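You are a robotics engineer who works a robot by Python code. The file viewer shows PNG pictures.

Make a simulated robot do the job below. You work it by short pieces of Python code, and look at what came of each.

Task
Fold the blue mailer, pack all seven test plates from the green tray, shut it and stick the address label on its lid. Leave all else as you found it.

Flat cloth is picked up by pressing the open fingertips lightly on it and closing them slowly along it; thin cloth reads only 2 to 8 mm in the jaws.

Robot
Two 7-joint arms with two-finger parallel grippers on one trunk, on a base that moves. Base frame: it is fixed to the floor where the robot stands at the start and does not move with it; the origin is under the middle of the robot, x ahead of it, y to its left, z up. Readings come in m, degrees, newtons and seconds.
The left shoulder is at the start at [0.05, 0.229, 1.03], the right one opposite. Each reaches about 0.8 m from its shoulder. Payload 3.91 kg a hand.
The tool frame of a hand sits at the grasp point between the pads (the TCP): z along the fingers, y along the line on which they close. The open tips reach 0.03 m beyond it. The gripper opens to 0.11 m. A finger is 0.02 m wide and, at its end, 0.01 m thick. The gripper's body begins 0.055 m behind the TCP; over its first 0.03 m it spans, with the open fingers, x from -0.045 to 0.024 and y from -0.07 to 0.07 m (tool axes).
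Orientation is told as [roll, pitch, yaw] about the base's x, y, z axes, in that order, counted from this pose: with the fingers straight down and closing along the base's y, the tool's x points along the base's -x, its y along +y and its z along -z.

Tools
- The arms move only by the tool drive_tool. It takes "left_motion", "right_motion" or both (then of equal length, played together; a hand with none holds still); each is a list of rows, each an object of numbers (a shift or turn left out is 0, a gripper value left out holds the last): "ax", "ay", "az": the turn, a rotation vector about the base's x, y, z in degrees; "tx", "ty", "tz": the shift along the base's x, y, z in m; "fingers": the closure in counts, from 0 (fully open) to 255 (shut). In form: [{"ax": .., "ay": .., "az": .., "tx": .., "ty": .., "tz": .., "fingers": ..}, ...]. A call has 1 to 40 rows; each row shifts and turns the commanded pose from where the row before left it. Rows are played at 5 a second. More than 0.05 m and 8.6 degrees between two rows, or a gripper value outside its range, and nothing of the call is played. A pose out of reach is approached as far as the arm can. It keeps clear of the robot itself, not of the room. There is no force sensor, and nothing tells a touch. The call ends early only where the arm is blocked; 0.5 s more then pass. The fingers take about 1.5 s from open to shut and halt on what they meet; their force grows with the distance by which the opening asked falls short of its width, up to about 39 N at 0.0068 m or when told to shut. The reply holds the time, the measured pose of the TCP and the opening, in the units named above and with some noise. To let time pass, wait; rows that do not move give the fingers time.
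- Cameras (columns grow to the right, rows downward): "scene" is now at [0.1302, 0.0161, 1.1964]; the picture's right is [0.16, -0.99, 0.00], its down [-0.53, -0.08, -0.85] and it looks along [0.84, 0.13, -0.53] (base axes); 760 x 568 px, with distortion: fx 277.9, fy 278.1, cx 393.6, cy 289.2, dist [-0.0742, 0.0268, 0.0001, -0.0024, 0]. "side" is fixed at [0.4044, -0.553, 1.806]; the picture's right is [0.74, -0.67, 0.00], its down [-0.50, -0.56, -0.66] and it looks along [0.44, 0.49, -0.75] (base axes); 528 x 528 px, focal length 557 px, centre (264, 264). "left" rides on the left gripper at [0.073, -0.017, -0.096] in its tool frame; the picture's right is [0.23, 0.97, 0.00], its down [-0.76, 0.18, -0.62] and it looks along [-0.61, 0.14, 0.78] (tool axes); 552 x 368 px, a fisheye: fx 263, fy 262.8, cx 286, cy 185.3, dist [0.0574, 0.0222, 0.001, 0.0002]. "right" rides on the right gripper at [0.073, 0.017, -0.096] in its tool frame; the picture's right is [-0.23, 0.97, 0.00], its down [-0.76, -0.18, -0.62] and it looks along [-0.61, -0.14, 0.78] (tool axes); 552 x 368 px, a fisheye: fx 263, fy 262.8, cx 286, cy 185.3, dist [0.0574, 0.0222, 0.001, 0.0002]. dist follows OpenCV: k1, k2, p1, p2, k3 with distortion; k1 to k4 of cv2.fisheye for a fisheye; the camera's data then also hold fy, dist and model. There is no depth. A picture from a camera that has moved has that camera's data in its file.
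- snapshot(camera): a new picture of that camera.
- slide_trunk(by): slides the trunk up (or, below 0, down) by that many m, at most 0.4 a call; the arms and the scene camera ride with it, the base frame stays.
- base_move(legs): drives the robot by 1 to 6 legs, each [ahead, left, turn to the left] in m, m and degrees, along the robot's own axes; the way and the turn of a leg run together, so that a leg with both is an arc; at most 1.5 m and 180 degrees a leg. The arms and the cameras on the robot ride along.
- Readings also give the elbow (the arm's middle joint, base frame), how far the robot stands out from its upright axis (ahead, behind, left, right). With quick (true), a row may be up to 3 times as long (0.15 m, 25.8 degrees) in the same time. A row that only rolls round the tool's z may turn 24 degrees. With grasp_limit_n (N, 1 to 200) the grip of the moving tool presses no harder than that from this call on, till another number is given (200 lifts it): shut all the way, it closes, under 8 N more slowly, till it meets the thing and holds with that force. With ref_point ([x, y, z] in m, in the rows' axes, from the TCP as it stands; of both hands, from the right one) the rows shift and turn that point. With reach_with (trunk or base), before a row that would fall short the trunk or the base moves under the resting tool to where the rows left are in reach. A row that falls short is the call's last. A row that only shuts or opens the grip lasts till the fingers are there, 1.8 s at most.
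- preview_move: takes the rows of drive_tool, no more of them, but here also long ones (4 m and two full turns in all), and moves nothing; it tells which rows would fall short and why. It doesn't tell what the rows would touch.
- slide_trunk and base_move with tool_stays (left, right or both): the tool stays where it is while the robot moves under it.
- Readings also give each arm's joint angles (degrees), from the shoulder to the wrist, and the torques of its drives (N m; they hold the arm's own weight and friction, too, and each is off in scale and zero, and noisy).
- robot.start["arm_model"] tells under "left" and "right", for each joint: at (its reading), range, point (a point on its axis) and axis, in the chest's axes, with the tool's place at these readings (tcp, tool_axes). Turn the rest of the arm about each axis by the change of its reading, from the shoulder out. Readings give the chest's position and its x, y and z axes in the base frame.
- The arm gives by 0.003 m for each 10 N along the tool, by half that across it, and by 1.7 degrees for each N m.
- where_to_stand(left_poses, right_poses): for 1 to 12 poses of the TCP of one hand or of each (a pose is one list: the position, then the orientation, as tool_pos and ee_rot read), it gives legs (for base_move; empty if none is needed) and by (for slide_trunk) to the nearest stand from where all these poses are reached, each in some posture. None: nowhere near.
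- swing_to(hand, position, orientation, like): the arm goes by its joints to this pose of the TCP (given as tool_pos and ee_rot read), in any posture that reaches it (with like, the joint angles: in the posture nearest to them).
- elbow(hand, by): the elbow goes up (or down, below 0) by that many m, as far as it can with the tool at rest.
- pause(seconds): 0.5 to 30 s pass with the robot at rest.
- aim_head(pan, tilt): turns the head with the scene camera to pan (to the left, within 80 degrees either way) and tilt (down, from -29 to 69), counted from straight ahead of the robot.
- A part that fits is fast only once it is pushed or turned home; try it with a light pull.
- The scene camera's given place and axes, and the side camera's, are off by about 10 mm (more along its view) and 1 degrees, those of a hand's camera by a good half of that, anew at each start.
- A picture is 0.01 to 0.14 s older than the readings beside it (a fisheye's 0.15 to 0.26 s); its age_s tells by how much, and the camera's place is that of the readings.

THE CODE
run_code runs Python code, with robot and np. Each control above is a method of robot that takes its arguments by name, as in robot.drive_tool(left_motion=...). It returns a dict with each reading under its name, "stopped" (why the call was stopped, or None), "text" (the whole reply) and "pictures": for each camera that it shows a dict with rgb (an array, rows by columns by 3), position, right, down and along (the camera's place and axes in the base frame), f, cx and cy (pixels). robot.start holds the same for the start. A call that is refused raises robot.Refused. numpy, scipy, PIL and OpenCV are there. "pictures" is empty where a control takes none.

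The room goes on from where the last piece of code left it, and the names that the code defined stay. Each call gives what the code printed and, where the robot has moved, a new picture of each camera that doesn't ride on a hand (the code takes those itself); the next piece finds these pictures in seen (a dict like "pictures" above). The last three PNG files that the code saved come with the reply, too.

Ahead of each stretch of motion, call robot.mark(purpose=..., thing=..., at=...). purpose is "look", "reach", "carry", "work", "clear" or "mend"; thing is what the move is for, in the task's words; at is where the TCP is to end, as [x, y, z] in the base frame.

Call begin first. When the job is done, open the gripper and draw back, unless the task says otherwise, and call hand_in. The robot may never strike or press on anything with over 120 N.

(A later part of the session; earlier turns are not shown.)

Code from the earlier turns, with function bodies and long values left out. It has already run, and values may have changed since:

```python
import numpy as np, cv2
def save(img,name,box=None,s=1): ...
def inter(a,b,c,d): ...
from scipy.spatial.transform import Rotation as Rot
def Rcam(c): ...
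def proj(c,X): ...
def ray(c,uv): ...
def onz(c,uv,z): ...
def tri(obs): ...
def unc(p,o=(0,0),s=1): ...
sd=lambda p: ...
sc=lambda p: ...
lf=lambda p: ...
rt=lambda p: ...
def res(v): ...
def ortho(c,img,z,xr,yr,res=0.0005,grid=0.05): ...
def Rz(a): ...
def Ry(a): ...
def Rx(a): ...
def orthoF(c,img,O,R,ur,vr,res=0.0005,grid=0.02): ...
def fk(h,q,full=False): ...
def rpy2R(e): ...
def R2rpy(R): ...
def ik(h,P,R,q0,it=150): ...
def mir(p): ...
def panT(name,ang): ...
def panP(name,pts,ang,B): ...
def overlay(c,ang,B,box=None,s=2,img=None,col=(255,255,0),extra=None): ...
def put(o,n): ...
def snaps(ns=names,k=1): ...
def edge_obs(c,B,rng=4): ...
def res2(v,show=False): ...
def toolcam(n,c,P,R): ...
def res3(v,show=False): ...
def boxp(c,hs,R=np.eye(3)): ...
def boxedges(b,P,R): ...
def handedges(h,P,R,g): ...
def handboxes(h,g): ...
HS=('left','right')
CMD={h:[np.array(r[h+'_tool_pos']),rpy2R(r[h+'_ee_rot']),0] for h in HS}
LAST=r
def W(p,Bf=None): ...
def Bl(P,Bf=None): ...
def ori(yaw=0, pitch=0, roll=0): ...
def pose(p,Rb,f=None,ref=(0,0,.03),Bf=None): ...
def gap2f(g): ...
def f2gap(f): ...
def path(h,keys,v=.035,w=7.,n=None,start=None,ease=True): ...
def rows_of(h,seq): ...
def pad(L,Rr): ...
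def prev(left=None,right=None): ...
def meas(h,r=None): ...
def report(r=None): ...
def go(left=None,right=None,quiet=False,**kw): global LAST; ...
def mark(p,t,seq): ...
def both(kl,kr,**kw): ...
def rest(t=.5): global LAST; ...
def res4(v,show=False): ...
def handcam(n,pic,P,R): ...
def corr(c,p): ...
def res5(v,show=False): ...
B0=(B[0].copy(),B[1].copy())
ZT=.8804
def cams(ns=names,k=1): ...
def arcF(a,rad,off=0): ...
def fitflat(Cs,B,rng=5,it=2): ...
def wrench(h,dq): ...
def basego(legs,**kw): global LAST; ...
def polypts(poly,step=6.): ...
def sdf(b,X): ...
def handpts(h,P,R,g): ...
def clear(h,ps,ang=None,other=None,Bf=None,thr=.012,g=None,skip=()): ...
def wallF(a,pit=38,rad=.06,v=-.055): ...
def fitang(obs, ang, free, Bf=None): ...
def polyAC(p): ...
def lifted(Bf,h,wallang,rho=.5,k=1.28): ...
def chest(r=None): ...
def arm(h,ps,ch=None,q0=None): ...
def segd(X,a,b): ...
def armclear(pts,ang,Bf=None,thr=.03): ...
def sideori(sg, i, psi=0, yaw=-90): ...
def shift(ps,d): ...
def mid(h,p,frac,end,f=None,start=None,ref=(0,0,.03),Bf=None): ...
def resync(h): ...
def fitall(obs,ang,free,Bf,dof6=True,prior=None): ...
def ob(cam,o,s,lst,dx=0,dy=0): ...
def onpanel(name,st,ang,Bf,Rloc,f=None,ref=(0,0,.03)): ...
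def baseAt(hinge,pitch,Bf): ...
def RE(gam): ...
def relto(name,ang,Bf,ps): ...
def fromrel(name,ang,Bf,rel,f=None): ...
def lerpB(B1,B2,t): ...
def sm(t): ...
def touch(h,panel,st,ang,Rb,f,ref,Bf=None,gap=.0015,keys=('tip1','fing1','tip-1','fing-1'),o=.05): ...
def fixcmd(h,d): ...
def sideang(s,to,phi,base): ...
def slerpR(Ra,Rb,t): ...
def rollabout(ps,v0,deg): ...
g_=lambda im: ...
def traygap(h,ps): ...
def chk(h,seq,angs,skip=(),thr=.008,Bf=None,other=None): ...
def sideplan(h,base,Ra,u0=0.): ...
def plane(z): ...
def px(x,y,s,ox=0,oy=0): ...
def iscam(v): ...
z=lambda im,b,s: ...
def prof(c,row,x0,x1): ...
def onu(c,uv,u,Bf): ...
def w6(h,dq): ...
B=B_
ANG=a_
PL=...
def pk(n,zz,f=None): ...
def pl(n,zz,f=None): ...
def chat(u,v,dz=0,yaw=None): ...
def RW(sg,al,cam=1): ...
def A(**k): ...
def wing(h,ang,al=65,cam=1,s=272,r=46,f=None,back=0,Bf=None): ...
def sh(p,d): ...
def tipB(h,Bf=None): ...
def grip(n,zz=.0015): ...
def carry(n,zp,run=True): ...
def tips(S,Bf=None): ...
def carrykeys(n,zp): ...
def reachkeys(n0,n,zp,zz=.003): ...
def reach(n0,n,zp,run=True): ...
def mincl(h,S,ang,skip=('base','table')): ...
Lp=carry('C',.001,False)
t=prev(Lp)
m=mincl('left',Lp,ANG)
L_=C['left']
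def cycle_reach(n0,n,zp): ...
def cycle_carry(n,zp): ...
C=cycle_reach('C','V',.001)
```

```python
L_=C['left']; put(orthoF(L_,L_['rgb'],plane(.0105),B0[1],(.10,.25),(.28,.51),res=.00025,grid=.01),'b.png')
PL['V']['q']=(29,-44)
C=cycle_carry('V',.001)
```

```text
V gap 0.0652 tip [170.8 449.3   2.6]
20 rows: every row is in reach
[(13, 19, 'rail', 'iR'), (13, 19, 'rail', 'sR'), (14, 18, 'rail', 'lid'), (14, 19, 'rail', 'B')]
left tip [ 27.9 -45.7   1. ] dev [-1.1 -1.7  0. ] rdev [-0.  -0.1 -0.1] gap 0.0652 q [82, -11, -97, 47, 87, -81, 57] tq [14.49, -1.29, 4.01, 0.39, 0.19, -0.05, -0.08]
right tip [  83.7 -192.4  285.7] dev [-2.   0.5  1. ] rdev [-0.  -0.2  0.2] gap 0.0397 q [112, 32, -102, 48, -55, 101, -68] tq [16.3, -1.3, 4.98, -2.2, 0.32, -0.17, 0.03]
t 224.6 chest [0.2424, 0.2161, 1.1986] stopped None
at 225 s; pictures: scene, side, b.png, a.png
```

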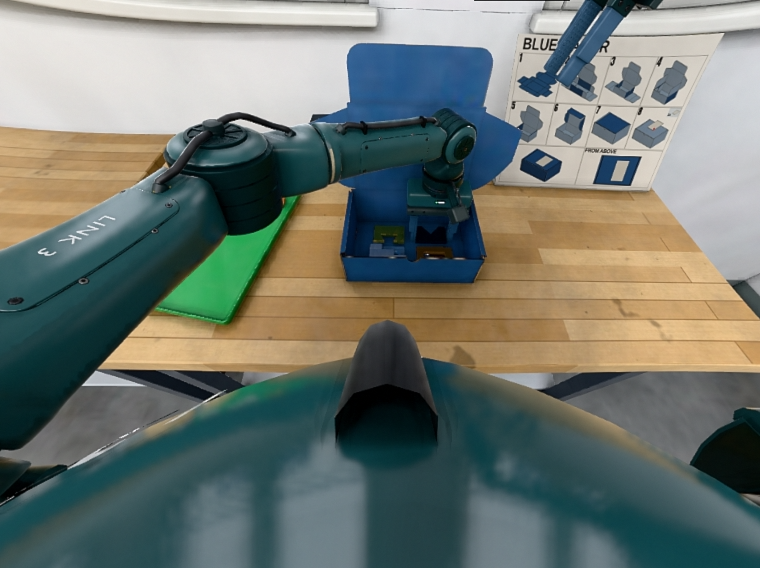

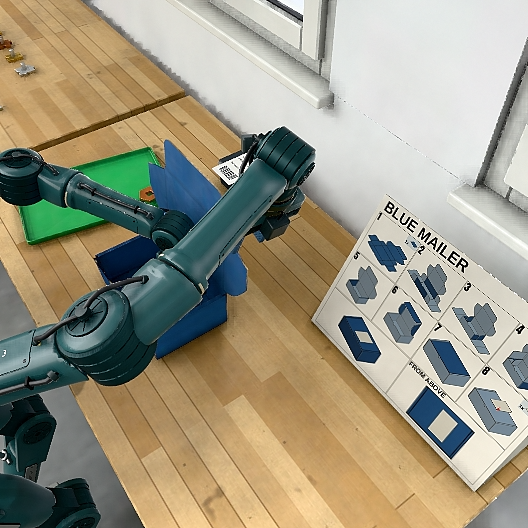

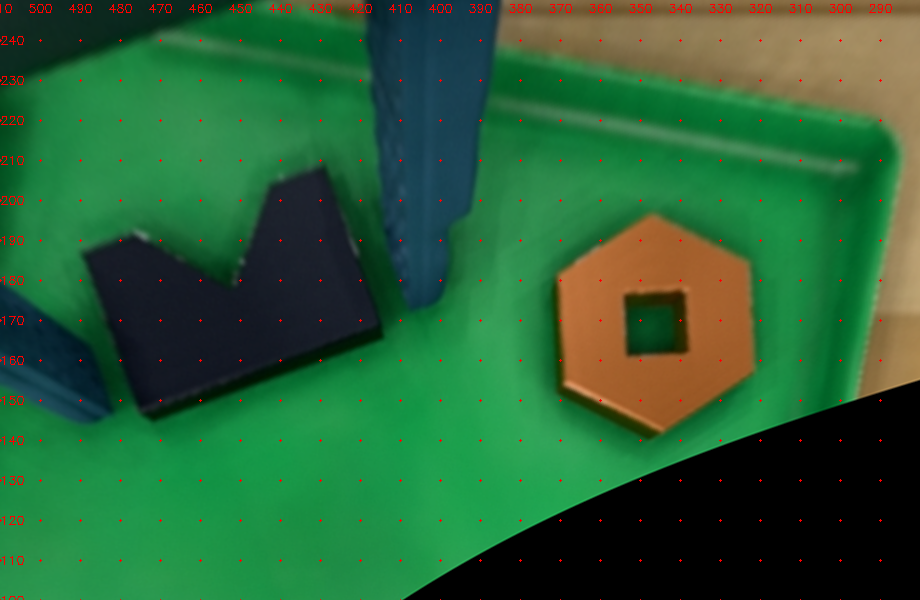

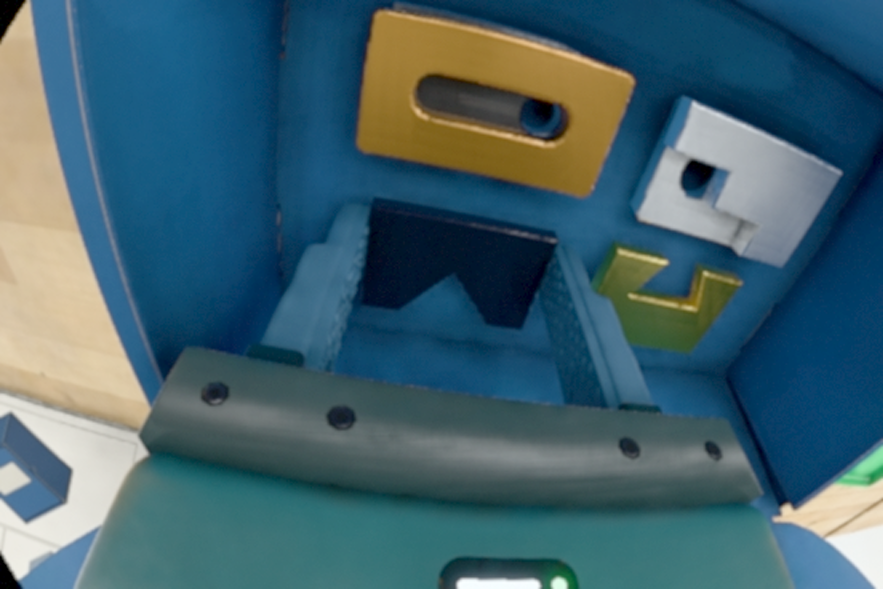

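```python
PL['V']['w']=.0655; PL['hex'].update(p=(167.3,345.2),yaw=-57.5,w=.0485,o=.063,q=(32,43))
Lp=reach('V','hex',.001,False); tips(Lp); print(mincl('left',Lp[4:],ANG))
C=cycle_reach('V','hex',.001)
```

```text
[[29, -44, 1], [29, -44, 1], [29, -44, 9], [29, -44, 30], [27, -30, 61], [23, 3, 87], [19, 36, 98], [13, 72, 104], [8, 111, 107], [6, 149, 108], [5, 190, 103], [4, 225, 95], [10, 250, 87], [38, 273, 77], [76, 292, 65], [109, 305, 49], [124, 310, 31], [124, 310, 11], [124, 310, 3]]
[]
19 rows: every row is in reach
[(13, 0, 'rail', 'iR'), (13, 0, 'rail', 'sR'), (13, 1, 'rail', 'iR'), (13, 1, 'rail', 'sR')]
left tip [120.  309.5   2.4] dev [-3.7 -1.1 -0.2] rdev [ 0.3 -0.1 -0.1] gap 0.0627 q [81, 26, -91, 46, 87, -81, -38] tq [15.91, -0.07, 4.46, -0.16, 0.02, 0.16, -0.08]
right tip [  83.7 -192.5  285.9] dev [-2.   0.4  1.2] rdev [-0.  -0.2  0.2] gap 0.0397 q [112, 32, -102, 48, -55, 101, -68] tq [16.59, -1.73, 4.9, -2.49, 0.34, -0.21, 0.0]
t 229.0 chest [0.2426, 0.2167, 1.1992] stopped None
[163.7 344.3   2.8]
at 229 s; pictures: scene, side, a.png
```

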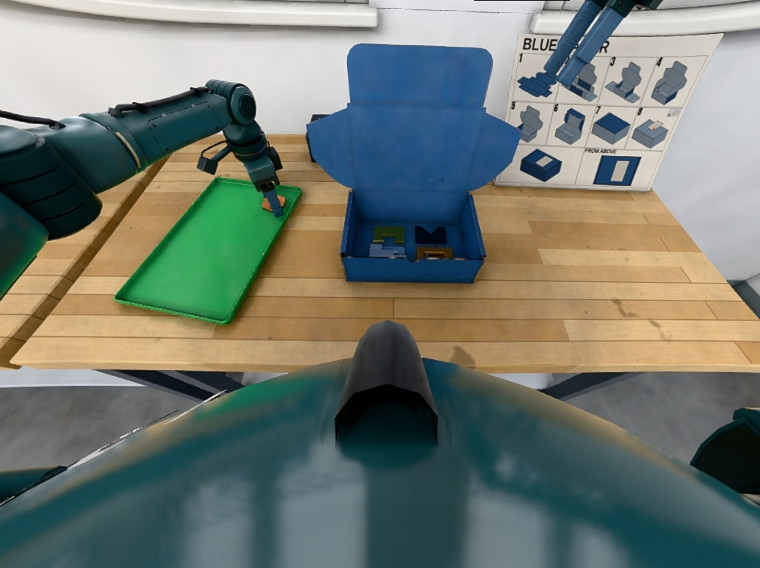

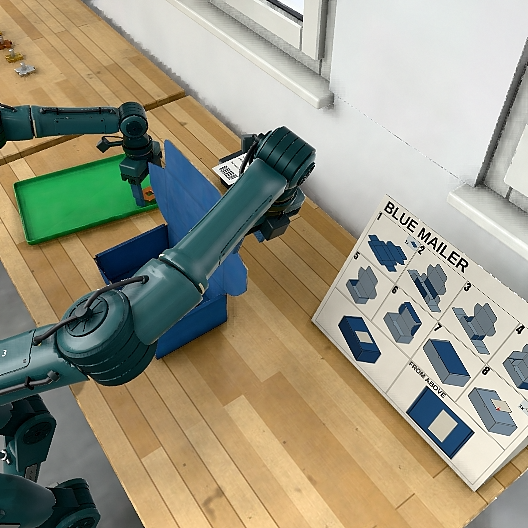

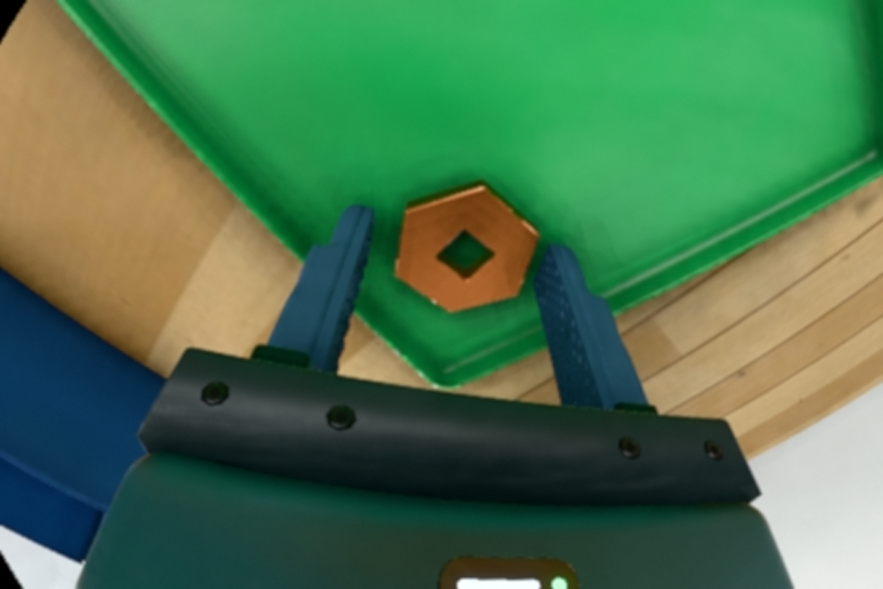

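```python
PL['hex']['p']=(168.3,345.7)
C=cycle_carry('hex',.0085)
```

```text
hex gap 0.0477 tip [166.4 342.9   2.1]
16 rows: every row is in reach
[(11, 15, 'rail', 'lid'), (12, 14, 'rail', 'lid'), (14, 13, 'rail', 'lid'), (14, 15, 'rail', 'wL')]
left tip [32.6 43.1  9.3] dev [0.5 0.  0.8] rdev [ 0.2 -0.2  0. ] gap 0.0476 q [81, 6, -92, 65, 83, -84, 58] tq [14.26, -0.86, 4.9, 0.56, 0.06, 0.01, 0.0]
right tip [  83.4 -192.3  286.2] dev [-2.3  0.6  1.5] rdev [-0.  -0.2  0.2] gap 0.0397 q [113, 31, -102, 47, -55, 101, -68] tq [16.18, -1.62, 4.8, -1.63, 0.34, -0.27, 0.0]
t 233.2 chest [0.2424, 0.216, 1.195] stopped None
at 233 s; pictures: scene, side, a.png
```

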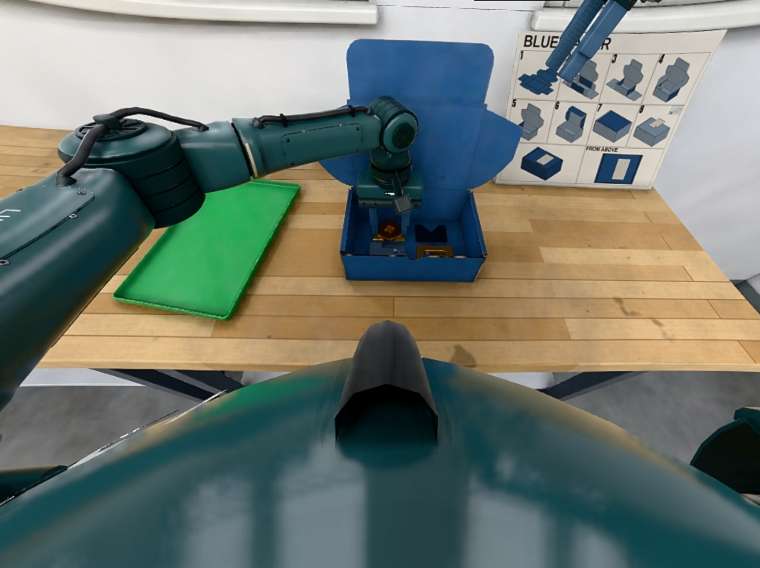

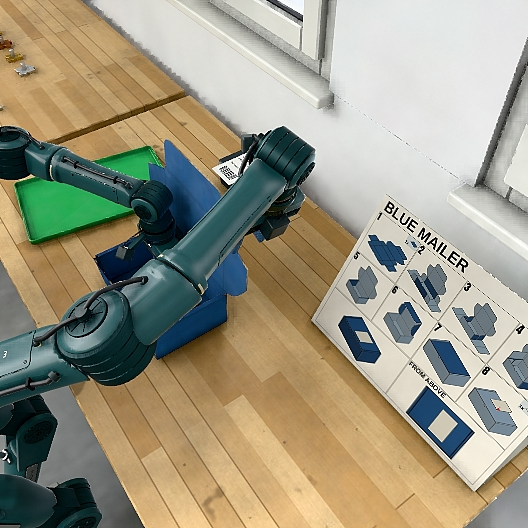

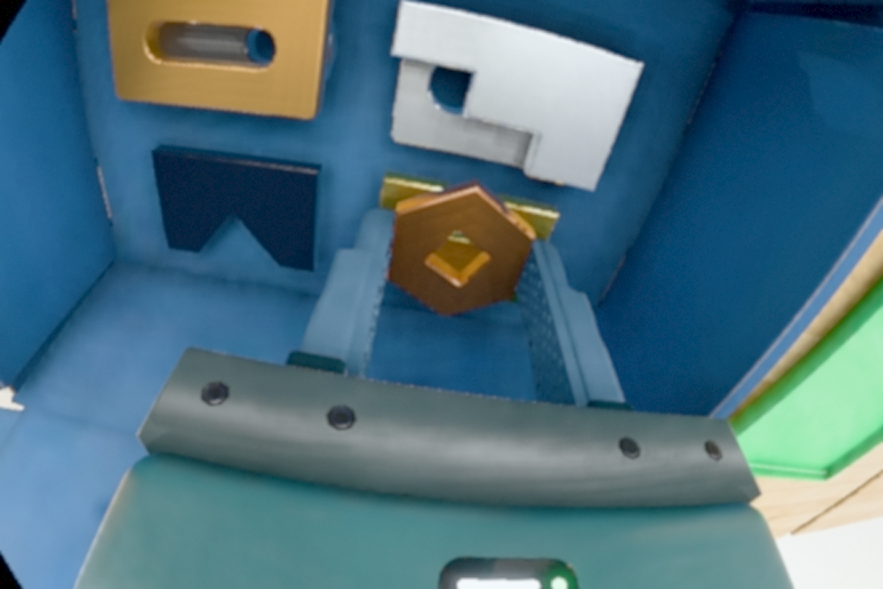

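```python
def AL(phi,th,tau=0,Bk=None):
    Bk=(85+1.5*np.clip((phi+5)/30,0,1)) if Bk is None else Bk
    return A(B=Bk,lid=phi+90-Bk,wL=th,wR=th,tuck=tau)
WK=dict(al=70,s=265,r=47); CAM=dict(left=1,right=-1)
def wg(h,ang,f=None,back=0): return wing(h,ang,cam=CAM[h],f=f,back=back,**WK)
a0=AL(-5,0); fo=gap2f(.036); fc=252
p=CMD['left']; oL=(p[0],p[1],gap2f(.058))
e=wg('left',a0,fo,.055)
kL=[pl('hex',.04,oL[2]),pose((.012,.05,.105),ori(-3),oL[2]),mid('left',(-.005,.125,.19),.45,e,fo),mid('left',(.045,.175,.245),.9,e,fo),e,wg('left',a0,fo,.02)]
LA=path('left',kL,v=.035,w=7.5,start=oL); tips(LA); print(mincl('left',LA[2:-3],a0))
RA=path('right',[wg('right',a0,fo,.055),wg('right',a0,fo,.02)],n=6); print(mincl('right',RA[:-2],a0))
angs=[AL(-5,t) for t in np.linspace(0,95,9)]+[AL(p_,95) for p_ in np.linspace(0,46,7)]
S={h:[wg(h,a,fc) for a in angs] for h in HS}
for h in HS:
    print(h); q=np.array(LAST[h+'_joint angles'],float)
    if h=='left': q=arm(h,S[h][0],None,np.array([90,19,-78,54,105,-95,-52.]))[0]
    for a,s in zip(angs,S[h]):
        q,e_,pts=arm(h,s,None,q); print(round(a['wL']),round(a['lid']),round(e_,1),q.round().astype(int).tolist(),[c for c in clear(h,s,a,thr=.012) if not(c[1][0]=='w' and c[0][:3] in('tip','fin'))],armclear(pts,a,thr=.015))
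t=prev(LA[1::2]+S['left'],[RA[-1]]*len(LA[1::2])+S['right'])
```

```text
[[32, 43, 15], [32, 43, 33], [28, 44, 64], [14, 48, 97], [8, 55, 120], [4, 68, 140], [0, 86, 157], [-3, 104, 171], [-5, 120, 185], [-4, 132, 198], [0, 144, 211], [7, 156, 224], [18, 166, 235], [31, 173, 242], [47, 175, 245], [88, 175, 241], [101, 174, 230], [99, 166, 210], [98, 163, 203]]
[(20, 0, 'rail', 'lid')]
[]
left
0 0 0.0 [93, 20, -78, 51, 104, -95, -56] [] []
12 0 0.0 [92, 25, -78, 62, 102, -91, -40] [] []
24 0 0.0 [93, 28, -79, 71, 100, -88, -23] [] []
36 0 0.0 [94, 30, -80, 78, 97, -85, -6] [] []
48 0 0.0 [95, 31, -82, 83, 93, -85, 10] [] []
59 0 0.0 [96, 30, -83, 86, 90, -85, 26] [] []
71 0 0.0 [97, 27, -85, 87, 87, -86, 41] [] []
83 0 0.0 [99, 24, -86, 87, 85, -89, 55] [] []
95 0 0.0 [100, 20, -87, 85, 84, -91, 68] [] []
95 5 0.0 [100, 23, -88, 92, 80, -89, 74] [] []
95 12 0.0 [99, 26, -90, 103, 72, -87, 82] [] []
95 19 0.0 [98, 27, -92, 112, 62, -87, 90] [] []
95 27 0.0 [97, 28, -95, 120, 51, -88, 98] [] []
95 34 0.0 [94, 27, -100, 125, 39, -91, 105] [] []
95 42 0.0 [92, 26, -105, 128, 26, -95, 112] [] []
95 50 0.0 [89, 24, -112, 129, 13, -100, 117] [] []
right
0 0 0.0 [104, 32, -103, 55, -57, 88, -66] [] []
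12 0 0.0 [106, 36, -105, 65, -58, 82, -50] [] []
24 0 0.0 [109, 39, -107, 74, -61, 77, -34] [] []
36 0 0.0 [112, 41, -110, 81, -64, 73, -17] [] []
48 0 0.0 [115, 41, -112, 87, -68, 70, 0] [] []
59 0 0.0 [118, 40, -115, 91, -71, 68, 16] [] []
71 0 0.0 [120, 38, -117, 93, -74, 68, 33] [] []
83 0 0.0 [122, 34, -119, 94, -75, 69, 48] [] []
95 0 0.0 [123, 29, -120, 93, -75, 70, 62] [] []
95 5 0.0 [125, 31, -122, 100, -82, 67, 69] [] []
95 12 0.0 [127, 34, -124, 111, -93, 63, 81] [] []
95 19 0.0 [127, 36, -125, 120, -108, 62, 94] [] []
95 27 0.0 [125, 37, -126, 128, -123, 66, 107] [] []
95 34 0.0 [120, 36, -128, 133, -138, 72, 117] [] []
95 42 0.0 [115, 34, -131, 137, -153, 81, 126] [] []
95 50 0.0 [114, 26, -141, 138, -164, 88, 140] [] []
25 rows: every row is in reach
at 233 s; pictures: scene, side
```

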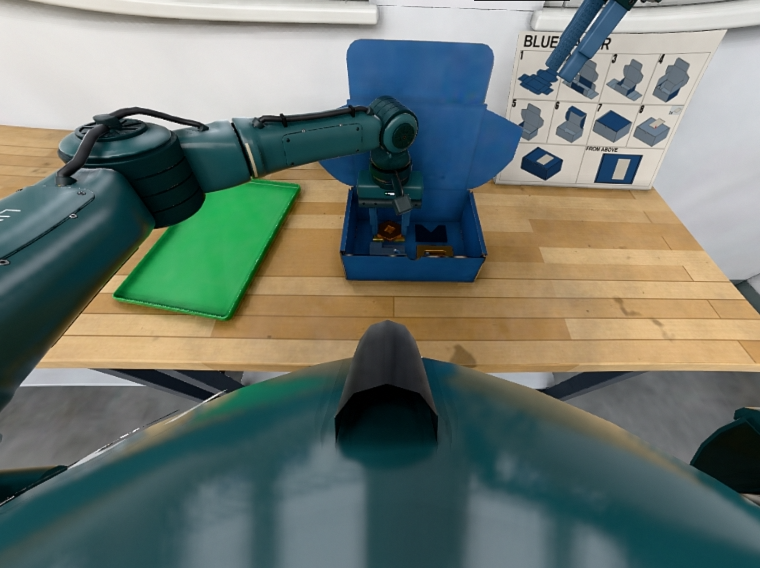

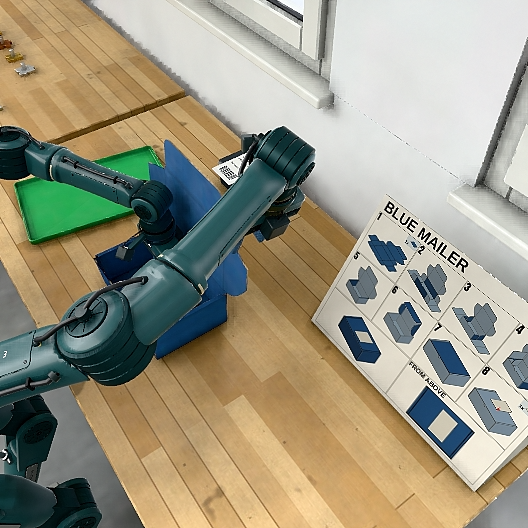

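```python
def RT(cam,gam=0):
    g=np.radians(gam); zt=np.array([-np.sin(g),np.cos(g),0]); xt=cam*np.array([zt[1],-zt[0],0]); return np.array([xt,np.cross(zt,xt),zt]).T
def tk(ang,cam,f=None,back=0,r=45,gam=0,Bf=None): return onpanel('tuck',(316+r,-83),ang,Bf or B,RT(cam,gam),f,ref=(0,0,.03+back))
angsB=[AL(45,92,t) for t in (0,30,60,99)]+[AL(p_,92,99) for p_ in (58,70)]
for st in ((-.45,.08,.01),(-.47,.03,.01)):
  ch=chat(*st); print(st)
  q=np.array(LAST['right_joint angles'],float)
  for a in angs: q,e_,pts=arm('right',wg('right',a),ch,q)
  print(' wing end',q.round().astype(int).tolist()); qw=q
  for cam in (1,-1):
    s0=wg('right',AL(45,95),None,.05); s1=tk(angsB[0],cam,None,.04); print('  cam',cam,'turn',np.degrees(Rot.from_matrix(s1[1]@s0[1].T).magnitude()).round())
    q=qw
    for x in np.linspace(0,1,9): 
        q,e_,pts=arm('right',(s0[0]*(1-x)+s1[0]*x,slerpR(s0[1],s1[1],x)),ch,q)
    for a in angsB:
        s=tk(a,cam,252); q,e_,pts=arm('right',s,ch,q); print('   ',round(a['lid']),a['tuck'],round(e_,1),q.round().astype(int).tolist(),[c for c in clear('right',s,a,thr=.008) if not(c[1]=='tuck' and c[0][:3] in('tip','fin'))],armclear(pts,a,thr=.015),'elbow z',round(pts[3][2]-ZT,2))
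```

```text
(-0.45, 0.08, 0.01)
 wing end [116, 24, -144, 138, -164, 88, 144]
  cam 1 turn 113.0
    48 0 0.0 [106, 64, -127, 104, -161, -55, 15] [] [] elbow z 0.35
    48 30 0.0 [99, 67, -122, 106, -164, -54, -16] [] [] elbow z 0.33
    48 60 0.0 [94, 65, -121, 104, -164, -55, -49] [] [] elbow z 0.32
    48 99 0.0 [88, 62, -118, 98, -164, -57, -90] [('tip-1', 'wR', 2), ('fing-1', 'wR', 5)] [] elbow z 0.3
    62 99 0.0 [83, 62, -117, 97, -164, -57, -107] [('tip-1', 'wR', 2), ('fing-1', 'wR', 5)] [] elbow z 0.29
    74 99 0.0 [77, 60, -116, 94, -164, -58, -123] [('tip1', 'F', 3), ('fing1', 'F', 1), ('tip1', 'eFR', 5), ('fing1', 'eFR', 2), ('tip-1', 'eFR', 4), ('fing-1', 'eFR', 0), ('tip-1', 'wR', 2), ('fing-1', 'wR', 5), ('fing1', 'oR', -1), ('fing-1', 'oR', -3), ('tip1', 'sR', 1), ('fing1', 'sR', -1), ('tip-1', 'sR', 1), ('fing-1', 'sR', -3), ('tip1', 'iR', 1), ('fing1', 'iR', -1), ('tip-1', 'iR', 1), ('fing-1', 'iR', -1), ('cam', 'table', -12), ('brk', 'table', 6)] [] elbow z 0.27
  cam -1 turn 130.0
    48 0 0.0 [84, 68, -100, 104, 5, 53, 27] [] [] elbow z 0.3
    48 30 0.0 [76, 69, -95, 106, 3, 53, -5] [] [] elbow z 0.29
    48 60 0.0 [69, 68, -90, 104, 1, 53, -36] [] [] elbow z 0.27
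    48 99 0.0 [61, 64, -82, 98, -3, 55, -74] [('tip1', 'wR', 2), ('fing1', 'wR', 5)] [] elbow z 0.25
    62 99 0.0 [55, 64, -80, 97, -4, 56, -91] [('tip1', 'wR', 2), ('fing1', 'wR', 5)] [] elbow z 0.23
    74 99 0.0 [49, 62, -78, 94, -6, 57, -107] [('tip-1', 'F', 3), ('fing-1', 'F', 1), ('tip1', 'eFR', 4), ('fing1', 'eFR', 0), ('tip-1', 'eFR', 5), ('fing-1', 'eFR', 2), ('tip1', 'wR', 2), ('fing1', 'wR', 5), ('fing1', 'oR', -3), ('fing-1', 'oR', -1), ('tip1', 'sR', 1), ('fing1', 'sR', -3), ('tip-1', 'sR', 1), ('fing-1', 'sR', -1), ('tip1', 'iR', 1), ('fing1', 'iR', -1), ('tip-1', 'iR', 1), ('fing-1', 'iR', -1)] [] elbow z 0.21
(-0.47, 0.03, 0.01)
 wing end [113, 16, -137, 131, -157, 88, 142]
  cam 1 turn 113.0
    48 0 0.0 [96, 58, -116, 102, -161, -48, 17] [] [] elbow z 0.33
    48 30 0.0 [91, 59, -112, 104, -164, -47, -15] [] [] elbow z 0.31
    48 60 0.0 [87, 58, -112, 102, -164, -48, -47] [] [] elbow z 0.3
    48 99 0.0 [83, 55, -111, 96, -164, -51, -88] [('tip-1', 'wR', 2), ('fing-1', 'wR', 5)] [] elbow z 0.29
    62 99 0.0 [78, 55, -110, 95, -164, -51, -106] [('tip-1', 'wR', 2), ('fing-1', 'wR', 5)] [] elbow z 0.27
    74 99 0.0 [73, 53, -110, 92, -164, -52, -121] [('tip1', 'F', 3), ('fing1', 'F', 1), ('tip1', 'eFR', 5), ('fing1', 'eFR', 2), ('tip-1', 'eFR', 4), ('fing-1', 'eFR', 0), ('tip-1', 'wR', 2), ('fing-1', 'wR', 5), ('fing1', 'oR', -1), ('fing-1', 'oR', -3), ('tip1', 'sR', 1), ('fing1', 'sR', -1), ('tip-1', 'sR', 1), ('fing-1', 'sR', -3), ('tip1', 'iR', 1), ('fing1', 'iR', -1), ('tip-1', 'iR', 1), ('fing-1', 'iR', -1), ('cam', 'table', -12), ('brk', 'table', 6)] [] elbow z 0.25
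  cam -1 turn 130.0
    48 0 0.0 [77, 60, -91, 102, 1, 47, 31] [] [] elbow z 0.28
    48 30 0.0 [68, 61, -84, 104, -4, 46, 1] [] [] elbow z 0.26
    48 60 0.0 [60, 59, -77, 102, -8, 47, -28] [] [] elbow z 0.24
    48 99 0.0 [52, 55, -69, 96, -15, 51, -65] [('tip1', 'wR', 2), ('fing1', 'wR', 5)] [] elbow z 0.21
    62 99 0.0 [46, 54, -66, 95, -17, 51, -81] [('tip1', 'wR', 2), ('fing1', 'wR', 5)] [] elbow z 0.19
    74 99 0.0 [40, 52, -63, 92, -19, 53, -95] [('tip-1', 'F', 3), ('fing-1', 'F', 1), ('tip1', 'eFR', 4), ('fing1', 'eFR', 0), ('tip-1', 'eFR', 5), ('fing-1', 'eFR', 2), ('tip1', 'wR', 2), ('fing1', 'wR', 5), ('fing1', 'oR', -3), ('fing-1', 'oR', -1), ('tip1', 'sR', 1), ('fing1', 'sR', -3), ('tip-1', 'sR', 1), ('fing-1', 'sR', -1), ('tip1', 'iR', 1), ('fing1', 'iR', -1), ('tip-1', 'iR', 1), ('fing-1', 'iR', -1)] [] elbow z 0.17
at 233 s; pictures: none, as the robot has not moved
```

```python
ALS=dict(left=70,right=74)
def wg(h,ang,f=None,back=0,Bf=None): return wing(h,ang,al=ALS[h],s=265,r=48,cam=CAM[h],f=f,back=back,Bf=Bf)
print([[c for c in clear('right',wg('right',a,fc),a,thr=.015) if not(c[1][0]=='w' and c[0][:3] in('tip','fin'))] for a in (angs[0],angs[4],angs[8],angs[-1])])
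e=wg('left',a0,fo,.05)
kL=[pl('hex',.04,oL[2]),pose((.012,.05,.105),ori(-3),oL[2]),mid('left',(-.005,.125,.19),.45,e,fo),mid('left',(.045,.175,.24),.9,e,fo),e]
LA=path('left',kL,v=.035,w=7.5,start=oL); RA=path('right',[wg('right',a0,fo,.05)],n=7)
RA=[tuple(CMD['right'])]*(len(LA)-7)+RA
print(mincl('left',LA[2:],a0),mincl('right',RA,a0)); t=prev(LA,RA); assert 'every row' in t
robot.mark(purpose='clear',thing=PL['hex']['name'],at=[float(x) for x in oL[0].round(4)]); go(left=[oL,oL],quiet=True)
robot.mark(purpose='reach',thing="wings of the blue mailer's lid",at=[float(x) for x in wg('left',a0)[0].round(4)]); go(left=LA,right=RA)
C=cams(k=3); L_,R_=C['left'],C['right']
put(overlay(L_,a0,B,s=2,img=g_(L_['rgb'])),'a.png'); put(overlay(R_,a0,B,s=2,img=g_(R_['rgb'])),'b.png')
put(np.hstack([overlay(C['scene'],a0,B,box=(280,20,560,300),s=3,img=g_(C['scene']['rgb'])),overlay(C['side'],a0,B,box=(80,100,280,380),s=3,img=g_(C['side']['rgb']))]),'c.png')
```

```text
[[('cam', 'tuck', 15)], [], [], []]
[] []
18 rows: every row is in reach
left tip [ 99.  173.8 229.5] dev [-1.4 -0.8 -1.6] rdev [ 0.  -0.3  0. ] gap 0.0354 q [96, 19, -72, 46, 100, -103, -58] tq [16.92, 0.3, 4.41, 1.12, 0.34, 0.11, -0.01]
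right tip [  98.  -171.4  231.2] dev [-2.4 -0.  -1. ] rdev [-0.  -0.3  0.2] gap 0.0358 q [109, 28, -103, 48, -58, 96, -67] tq [17.62, -0.31, 5.05, -2.05, 0.29, -0.19, 0.04]
t 238.3 chest [0.2419, 0.2158, 1.1907] stopped None
at 238 s; pictures: scene, side, a.png, b.png, c.png
```

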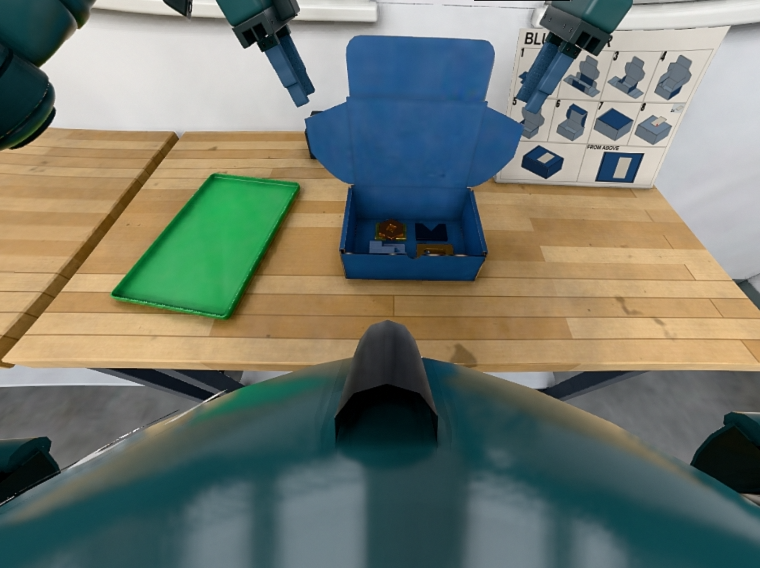

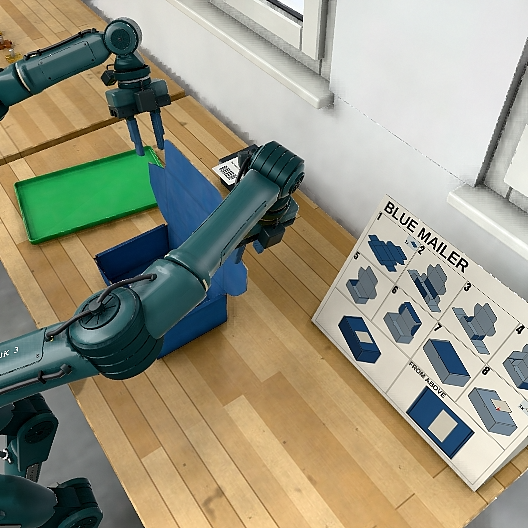

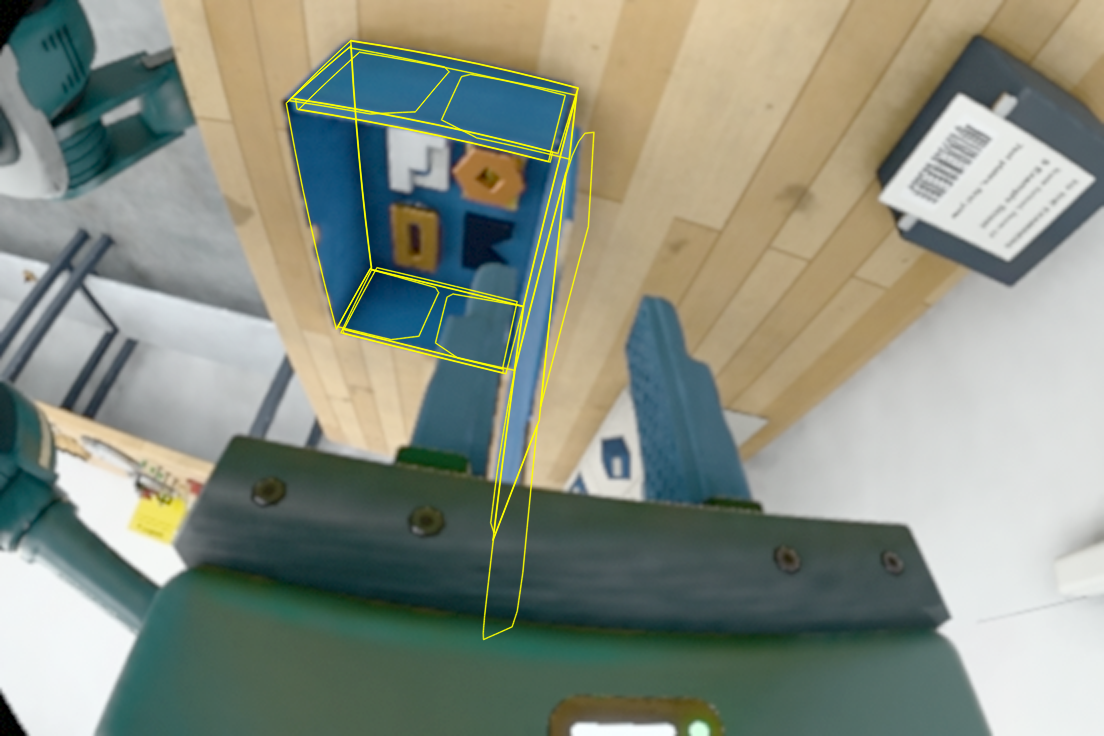

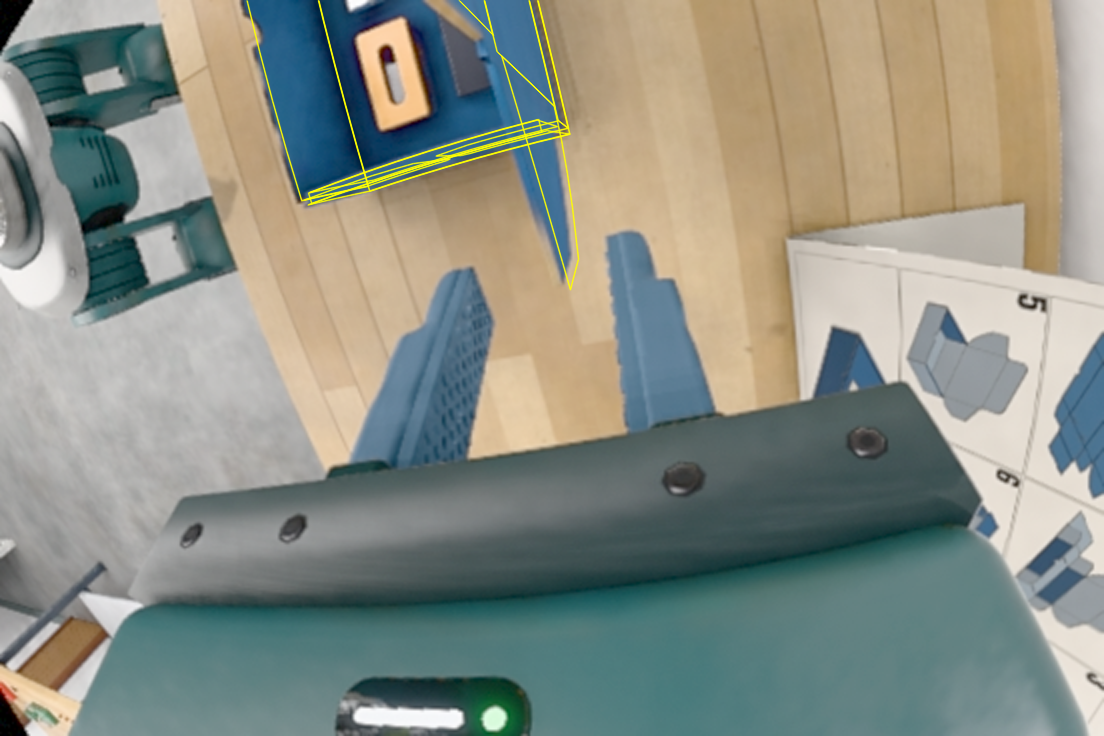

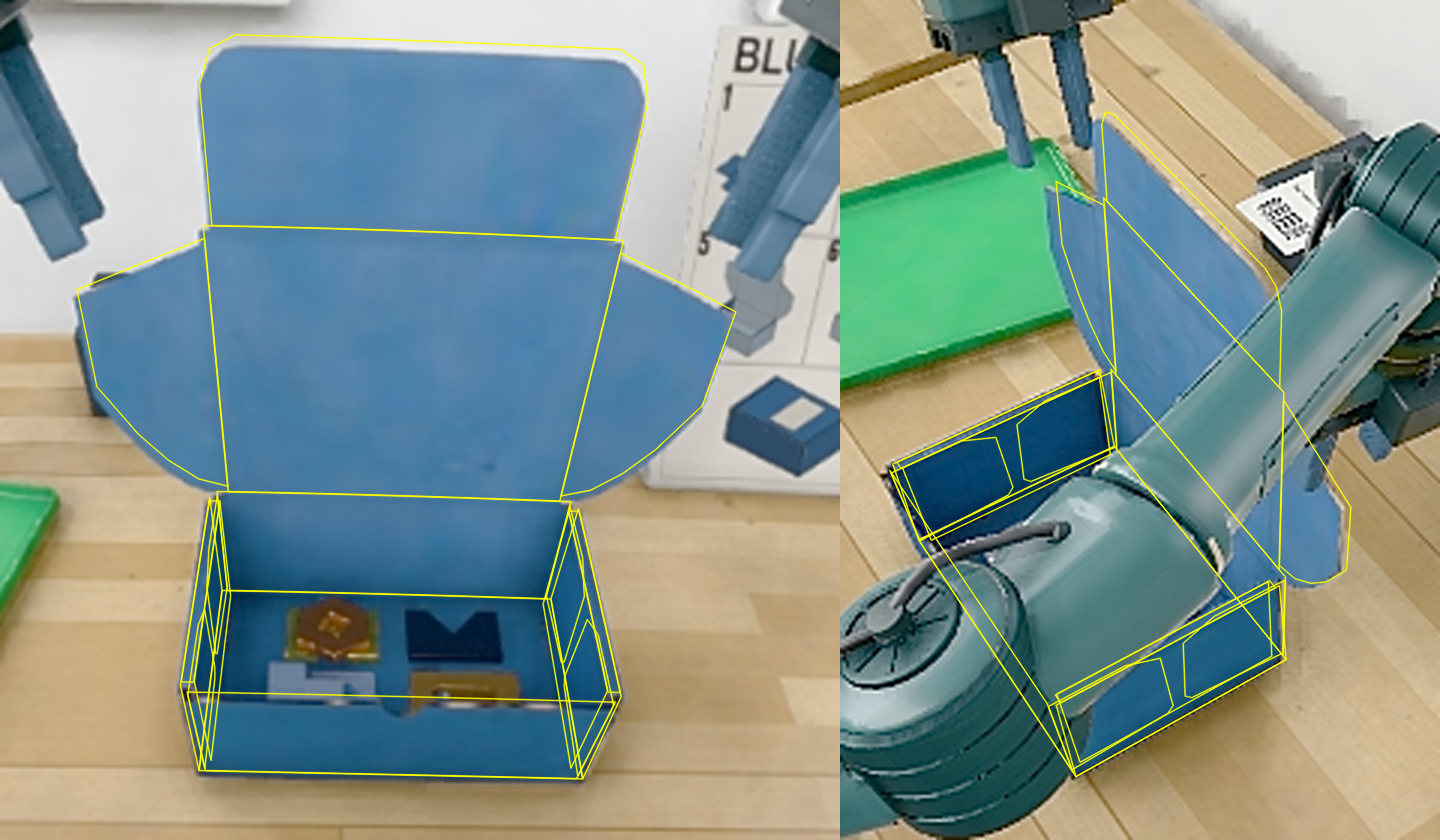

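```python
KL1=C
def AL(phi,th,tau=0,Bk=None):
    Bk=(86.2+1.0*np.clip((phi+3.8)/30,0,1)) if Bk is None else Bk
    return A(B=Bk,lid=phi+90-Bk,wL=th,wR=th,tuck=tau)
ANG['F']=86; a0=AL(-3.8,0)
Lp,R=both([wg('left',a0,gap2f(.028),.01),wg('left',a0,gap2f(.02))],[wg('right',a0,gap2f(.028),.01),wg('right',a0,gap2f(.02))],v=.016)
kl,kr=wg('left',a0,252),wg('right',a0,252)
go(left=Lp+[kl]*4,right=R+[kr]*4)
C=cams(k=2); L_,R_=C['left'],C['right']
put(np.vstack([overlay(L_,a0,B,s=1.6,img=g_(L_['rgb'])),overlay(R_,a0,B,s=1.6,img=g_(R_['rgb']))]),'a.png')
```

```text
left tip [ 89.7 157.6 181.9] dev [-2.4 -0.1 -2.6] rdev [ 0.4  0.2 -0.3] gap 0.0023 q [90, 21, -71, 55, 98, -98, -54] tq [17.57, -0.35, 5.31, 0.49, 0.06, 0.56, 0.0]
right tip [  91.9 -158.3  184.8] dev [-0.3 -0.7  0.2] rdev [-0.1  0.   0. ] gap 0.0021 q [105, 32, -102, 58, -61, 90, -63] tq [17.16, -0.85, 5.71, -1.82, 0.17, -0.27, -0.07]
t 240.7 chest [0.2413, 0.2159, 1.1848] stopped None
at 241 s; pictures: scene, side, a.png
```

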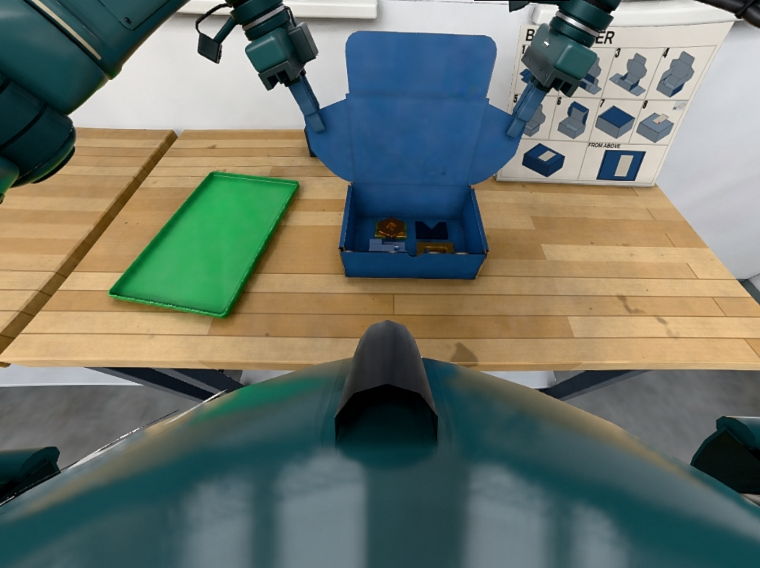

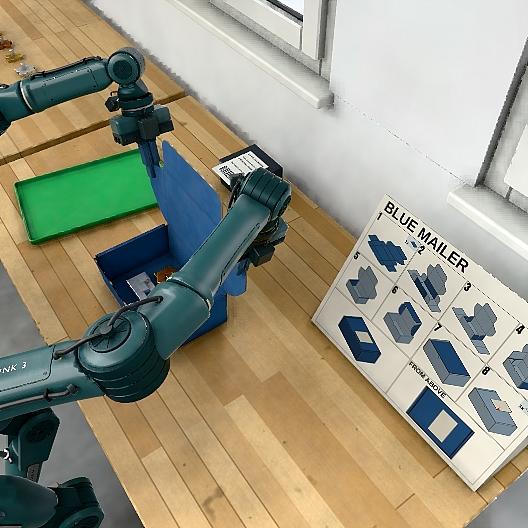

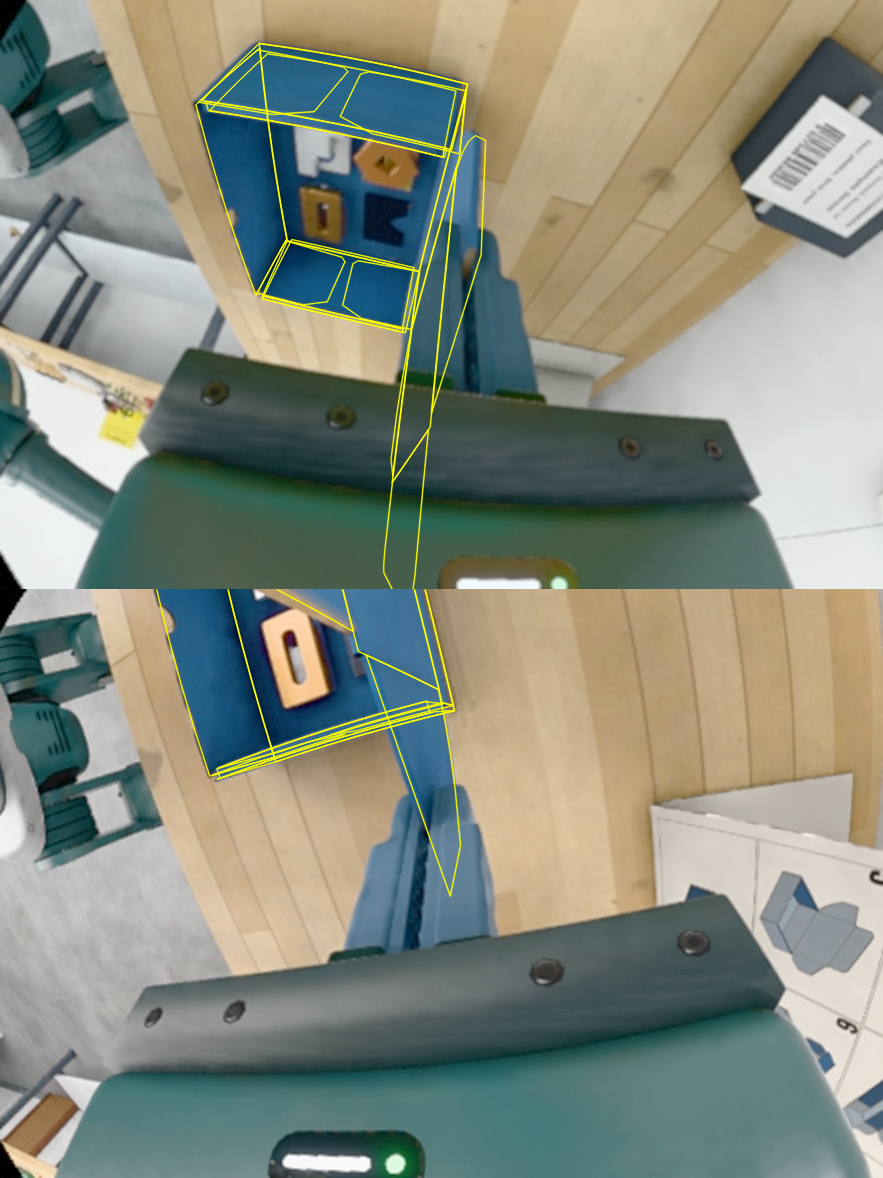

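```python
def ez(N,a=.15):
    x=np.arange(1,N+1)/N; return np.where(x<a,x*x/(2*a),np.where(x>1-a,1-a-(1-x)**2/(2*a),x-a/2))/(1-a)
AS=[AL(-3.8,95*x) for x in ez(18)]
Lp=[wg('left',a,252) for a in AS]; R=[wg('right',a,252) for a in AS]
t=prev(Lp,R); assert 'every row' in t
mark('work',"wings of the blue mailer's lid",Lp); go(left=Lp,right=R)
C=cams(k=2); L_,R_=C['left'],C['right']; an=AS[-1]
put(np.vstack([overlay(L_,an,B,s=1.8,img=g_(L_['rgb'])),overlay(R_,an,B,s=1.8,img=g_(R_['rgb']))]),'a.png')
put(np.hstack([overlay(C['scene'],an,B,box=(280,20,560,300),s=3,img=g_(C['scene']['rgb'])),overlay(C['side'],an,B,box=(80,100,280,380),s=3,img=g_(C['side']['rgb']))]),'c.png')
```

```text
18 rows: every row is in reach
left tip [ 42.1 105.9 186.6] dev [-2.3  0.5 -1.2] rdev [0.  0.2 0.3] gap 0.0023 q [96, 20, -81, 86, 80, -97, 69] tq [15.69, -1.3, 7.04, -0.02, 0.11, 0.03, -0.13]
right tip [  44.6 -105.5  187.5] dev [ 0.  -0.2 -0.3] rdev [-0.1 -0.1  0.2] gap 0.0021 q [123, 29, -119, 91, -72, 74, 60] tq [15.58, -0.65, 6.2, -5.28, -0.51, -0.25, 0.08]
t 244.8 chest [0.2425, 0.2158, 1.1833] stopped None
at 245 s; pictures: scene, side, a.png, c.png
```

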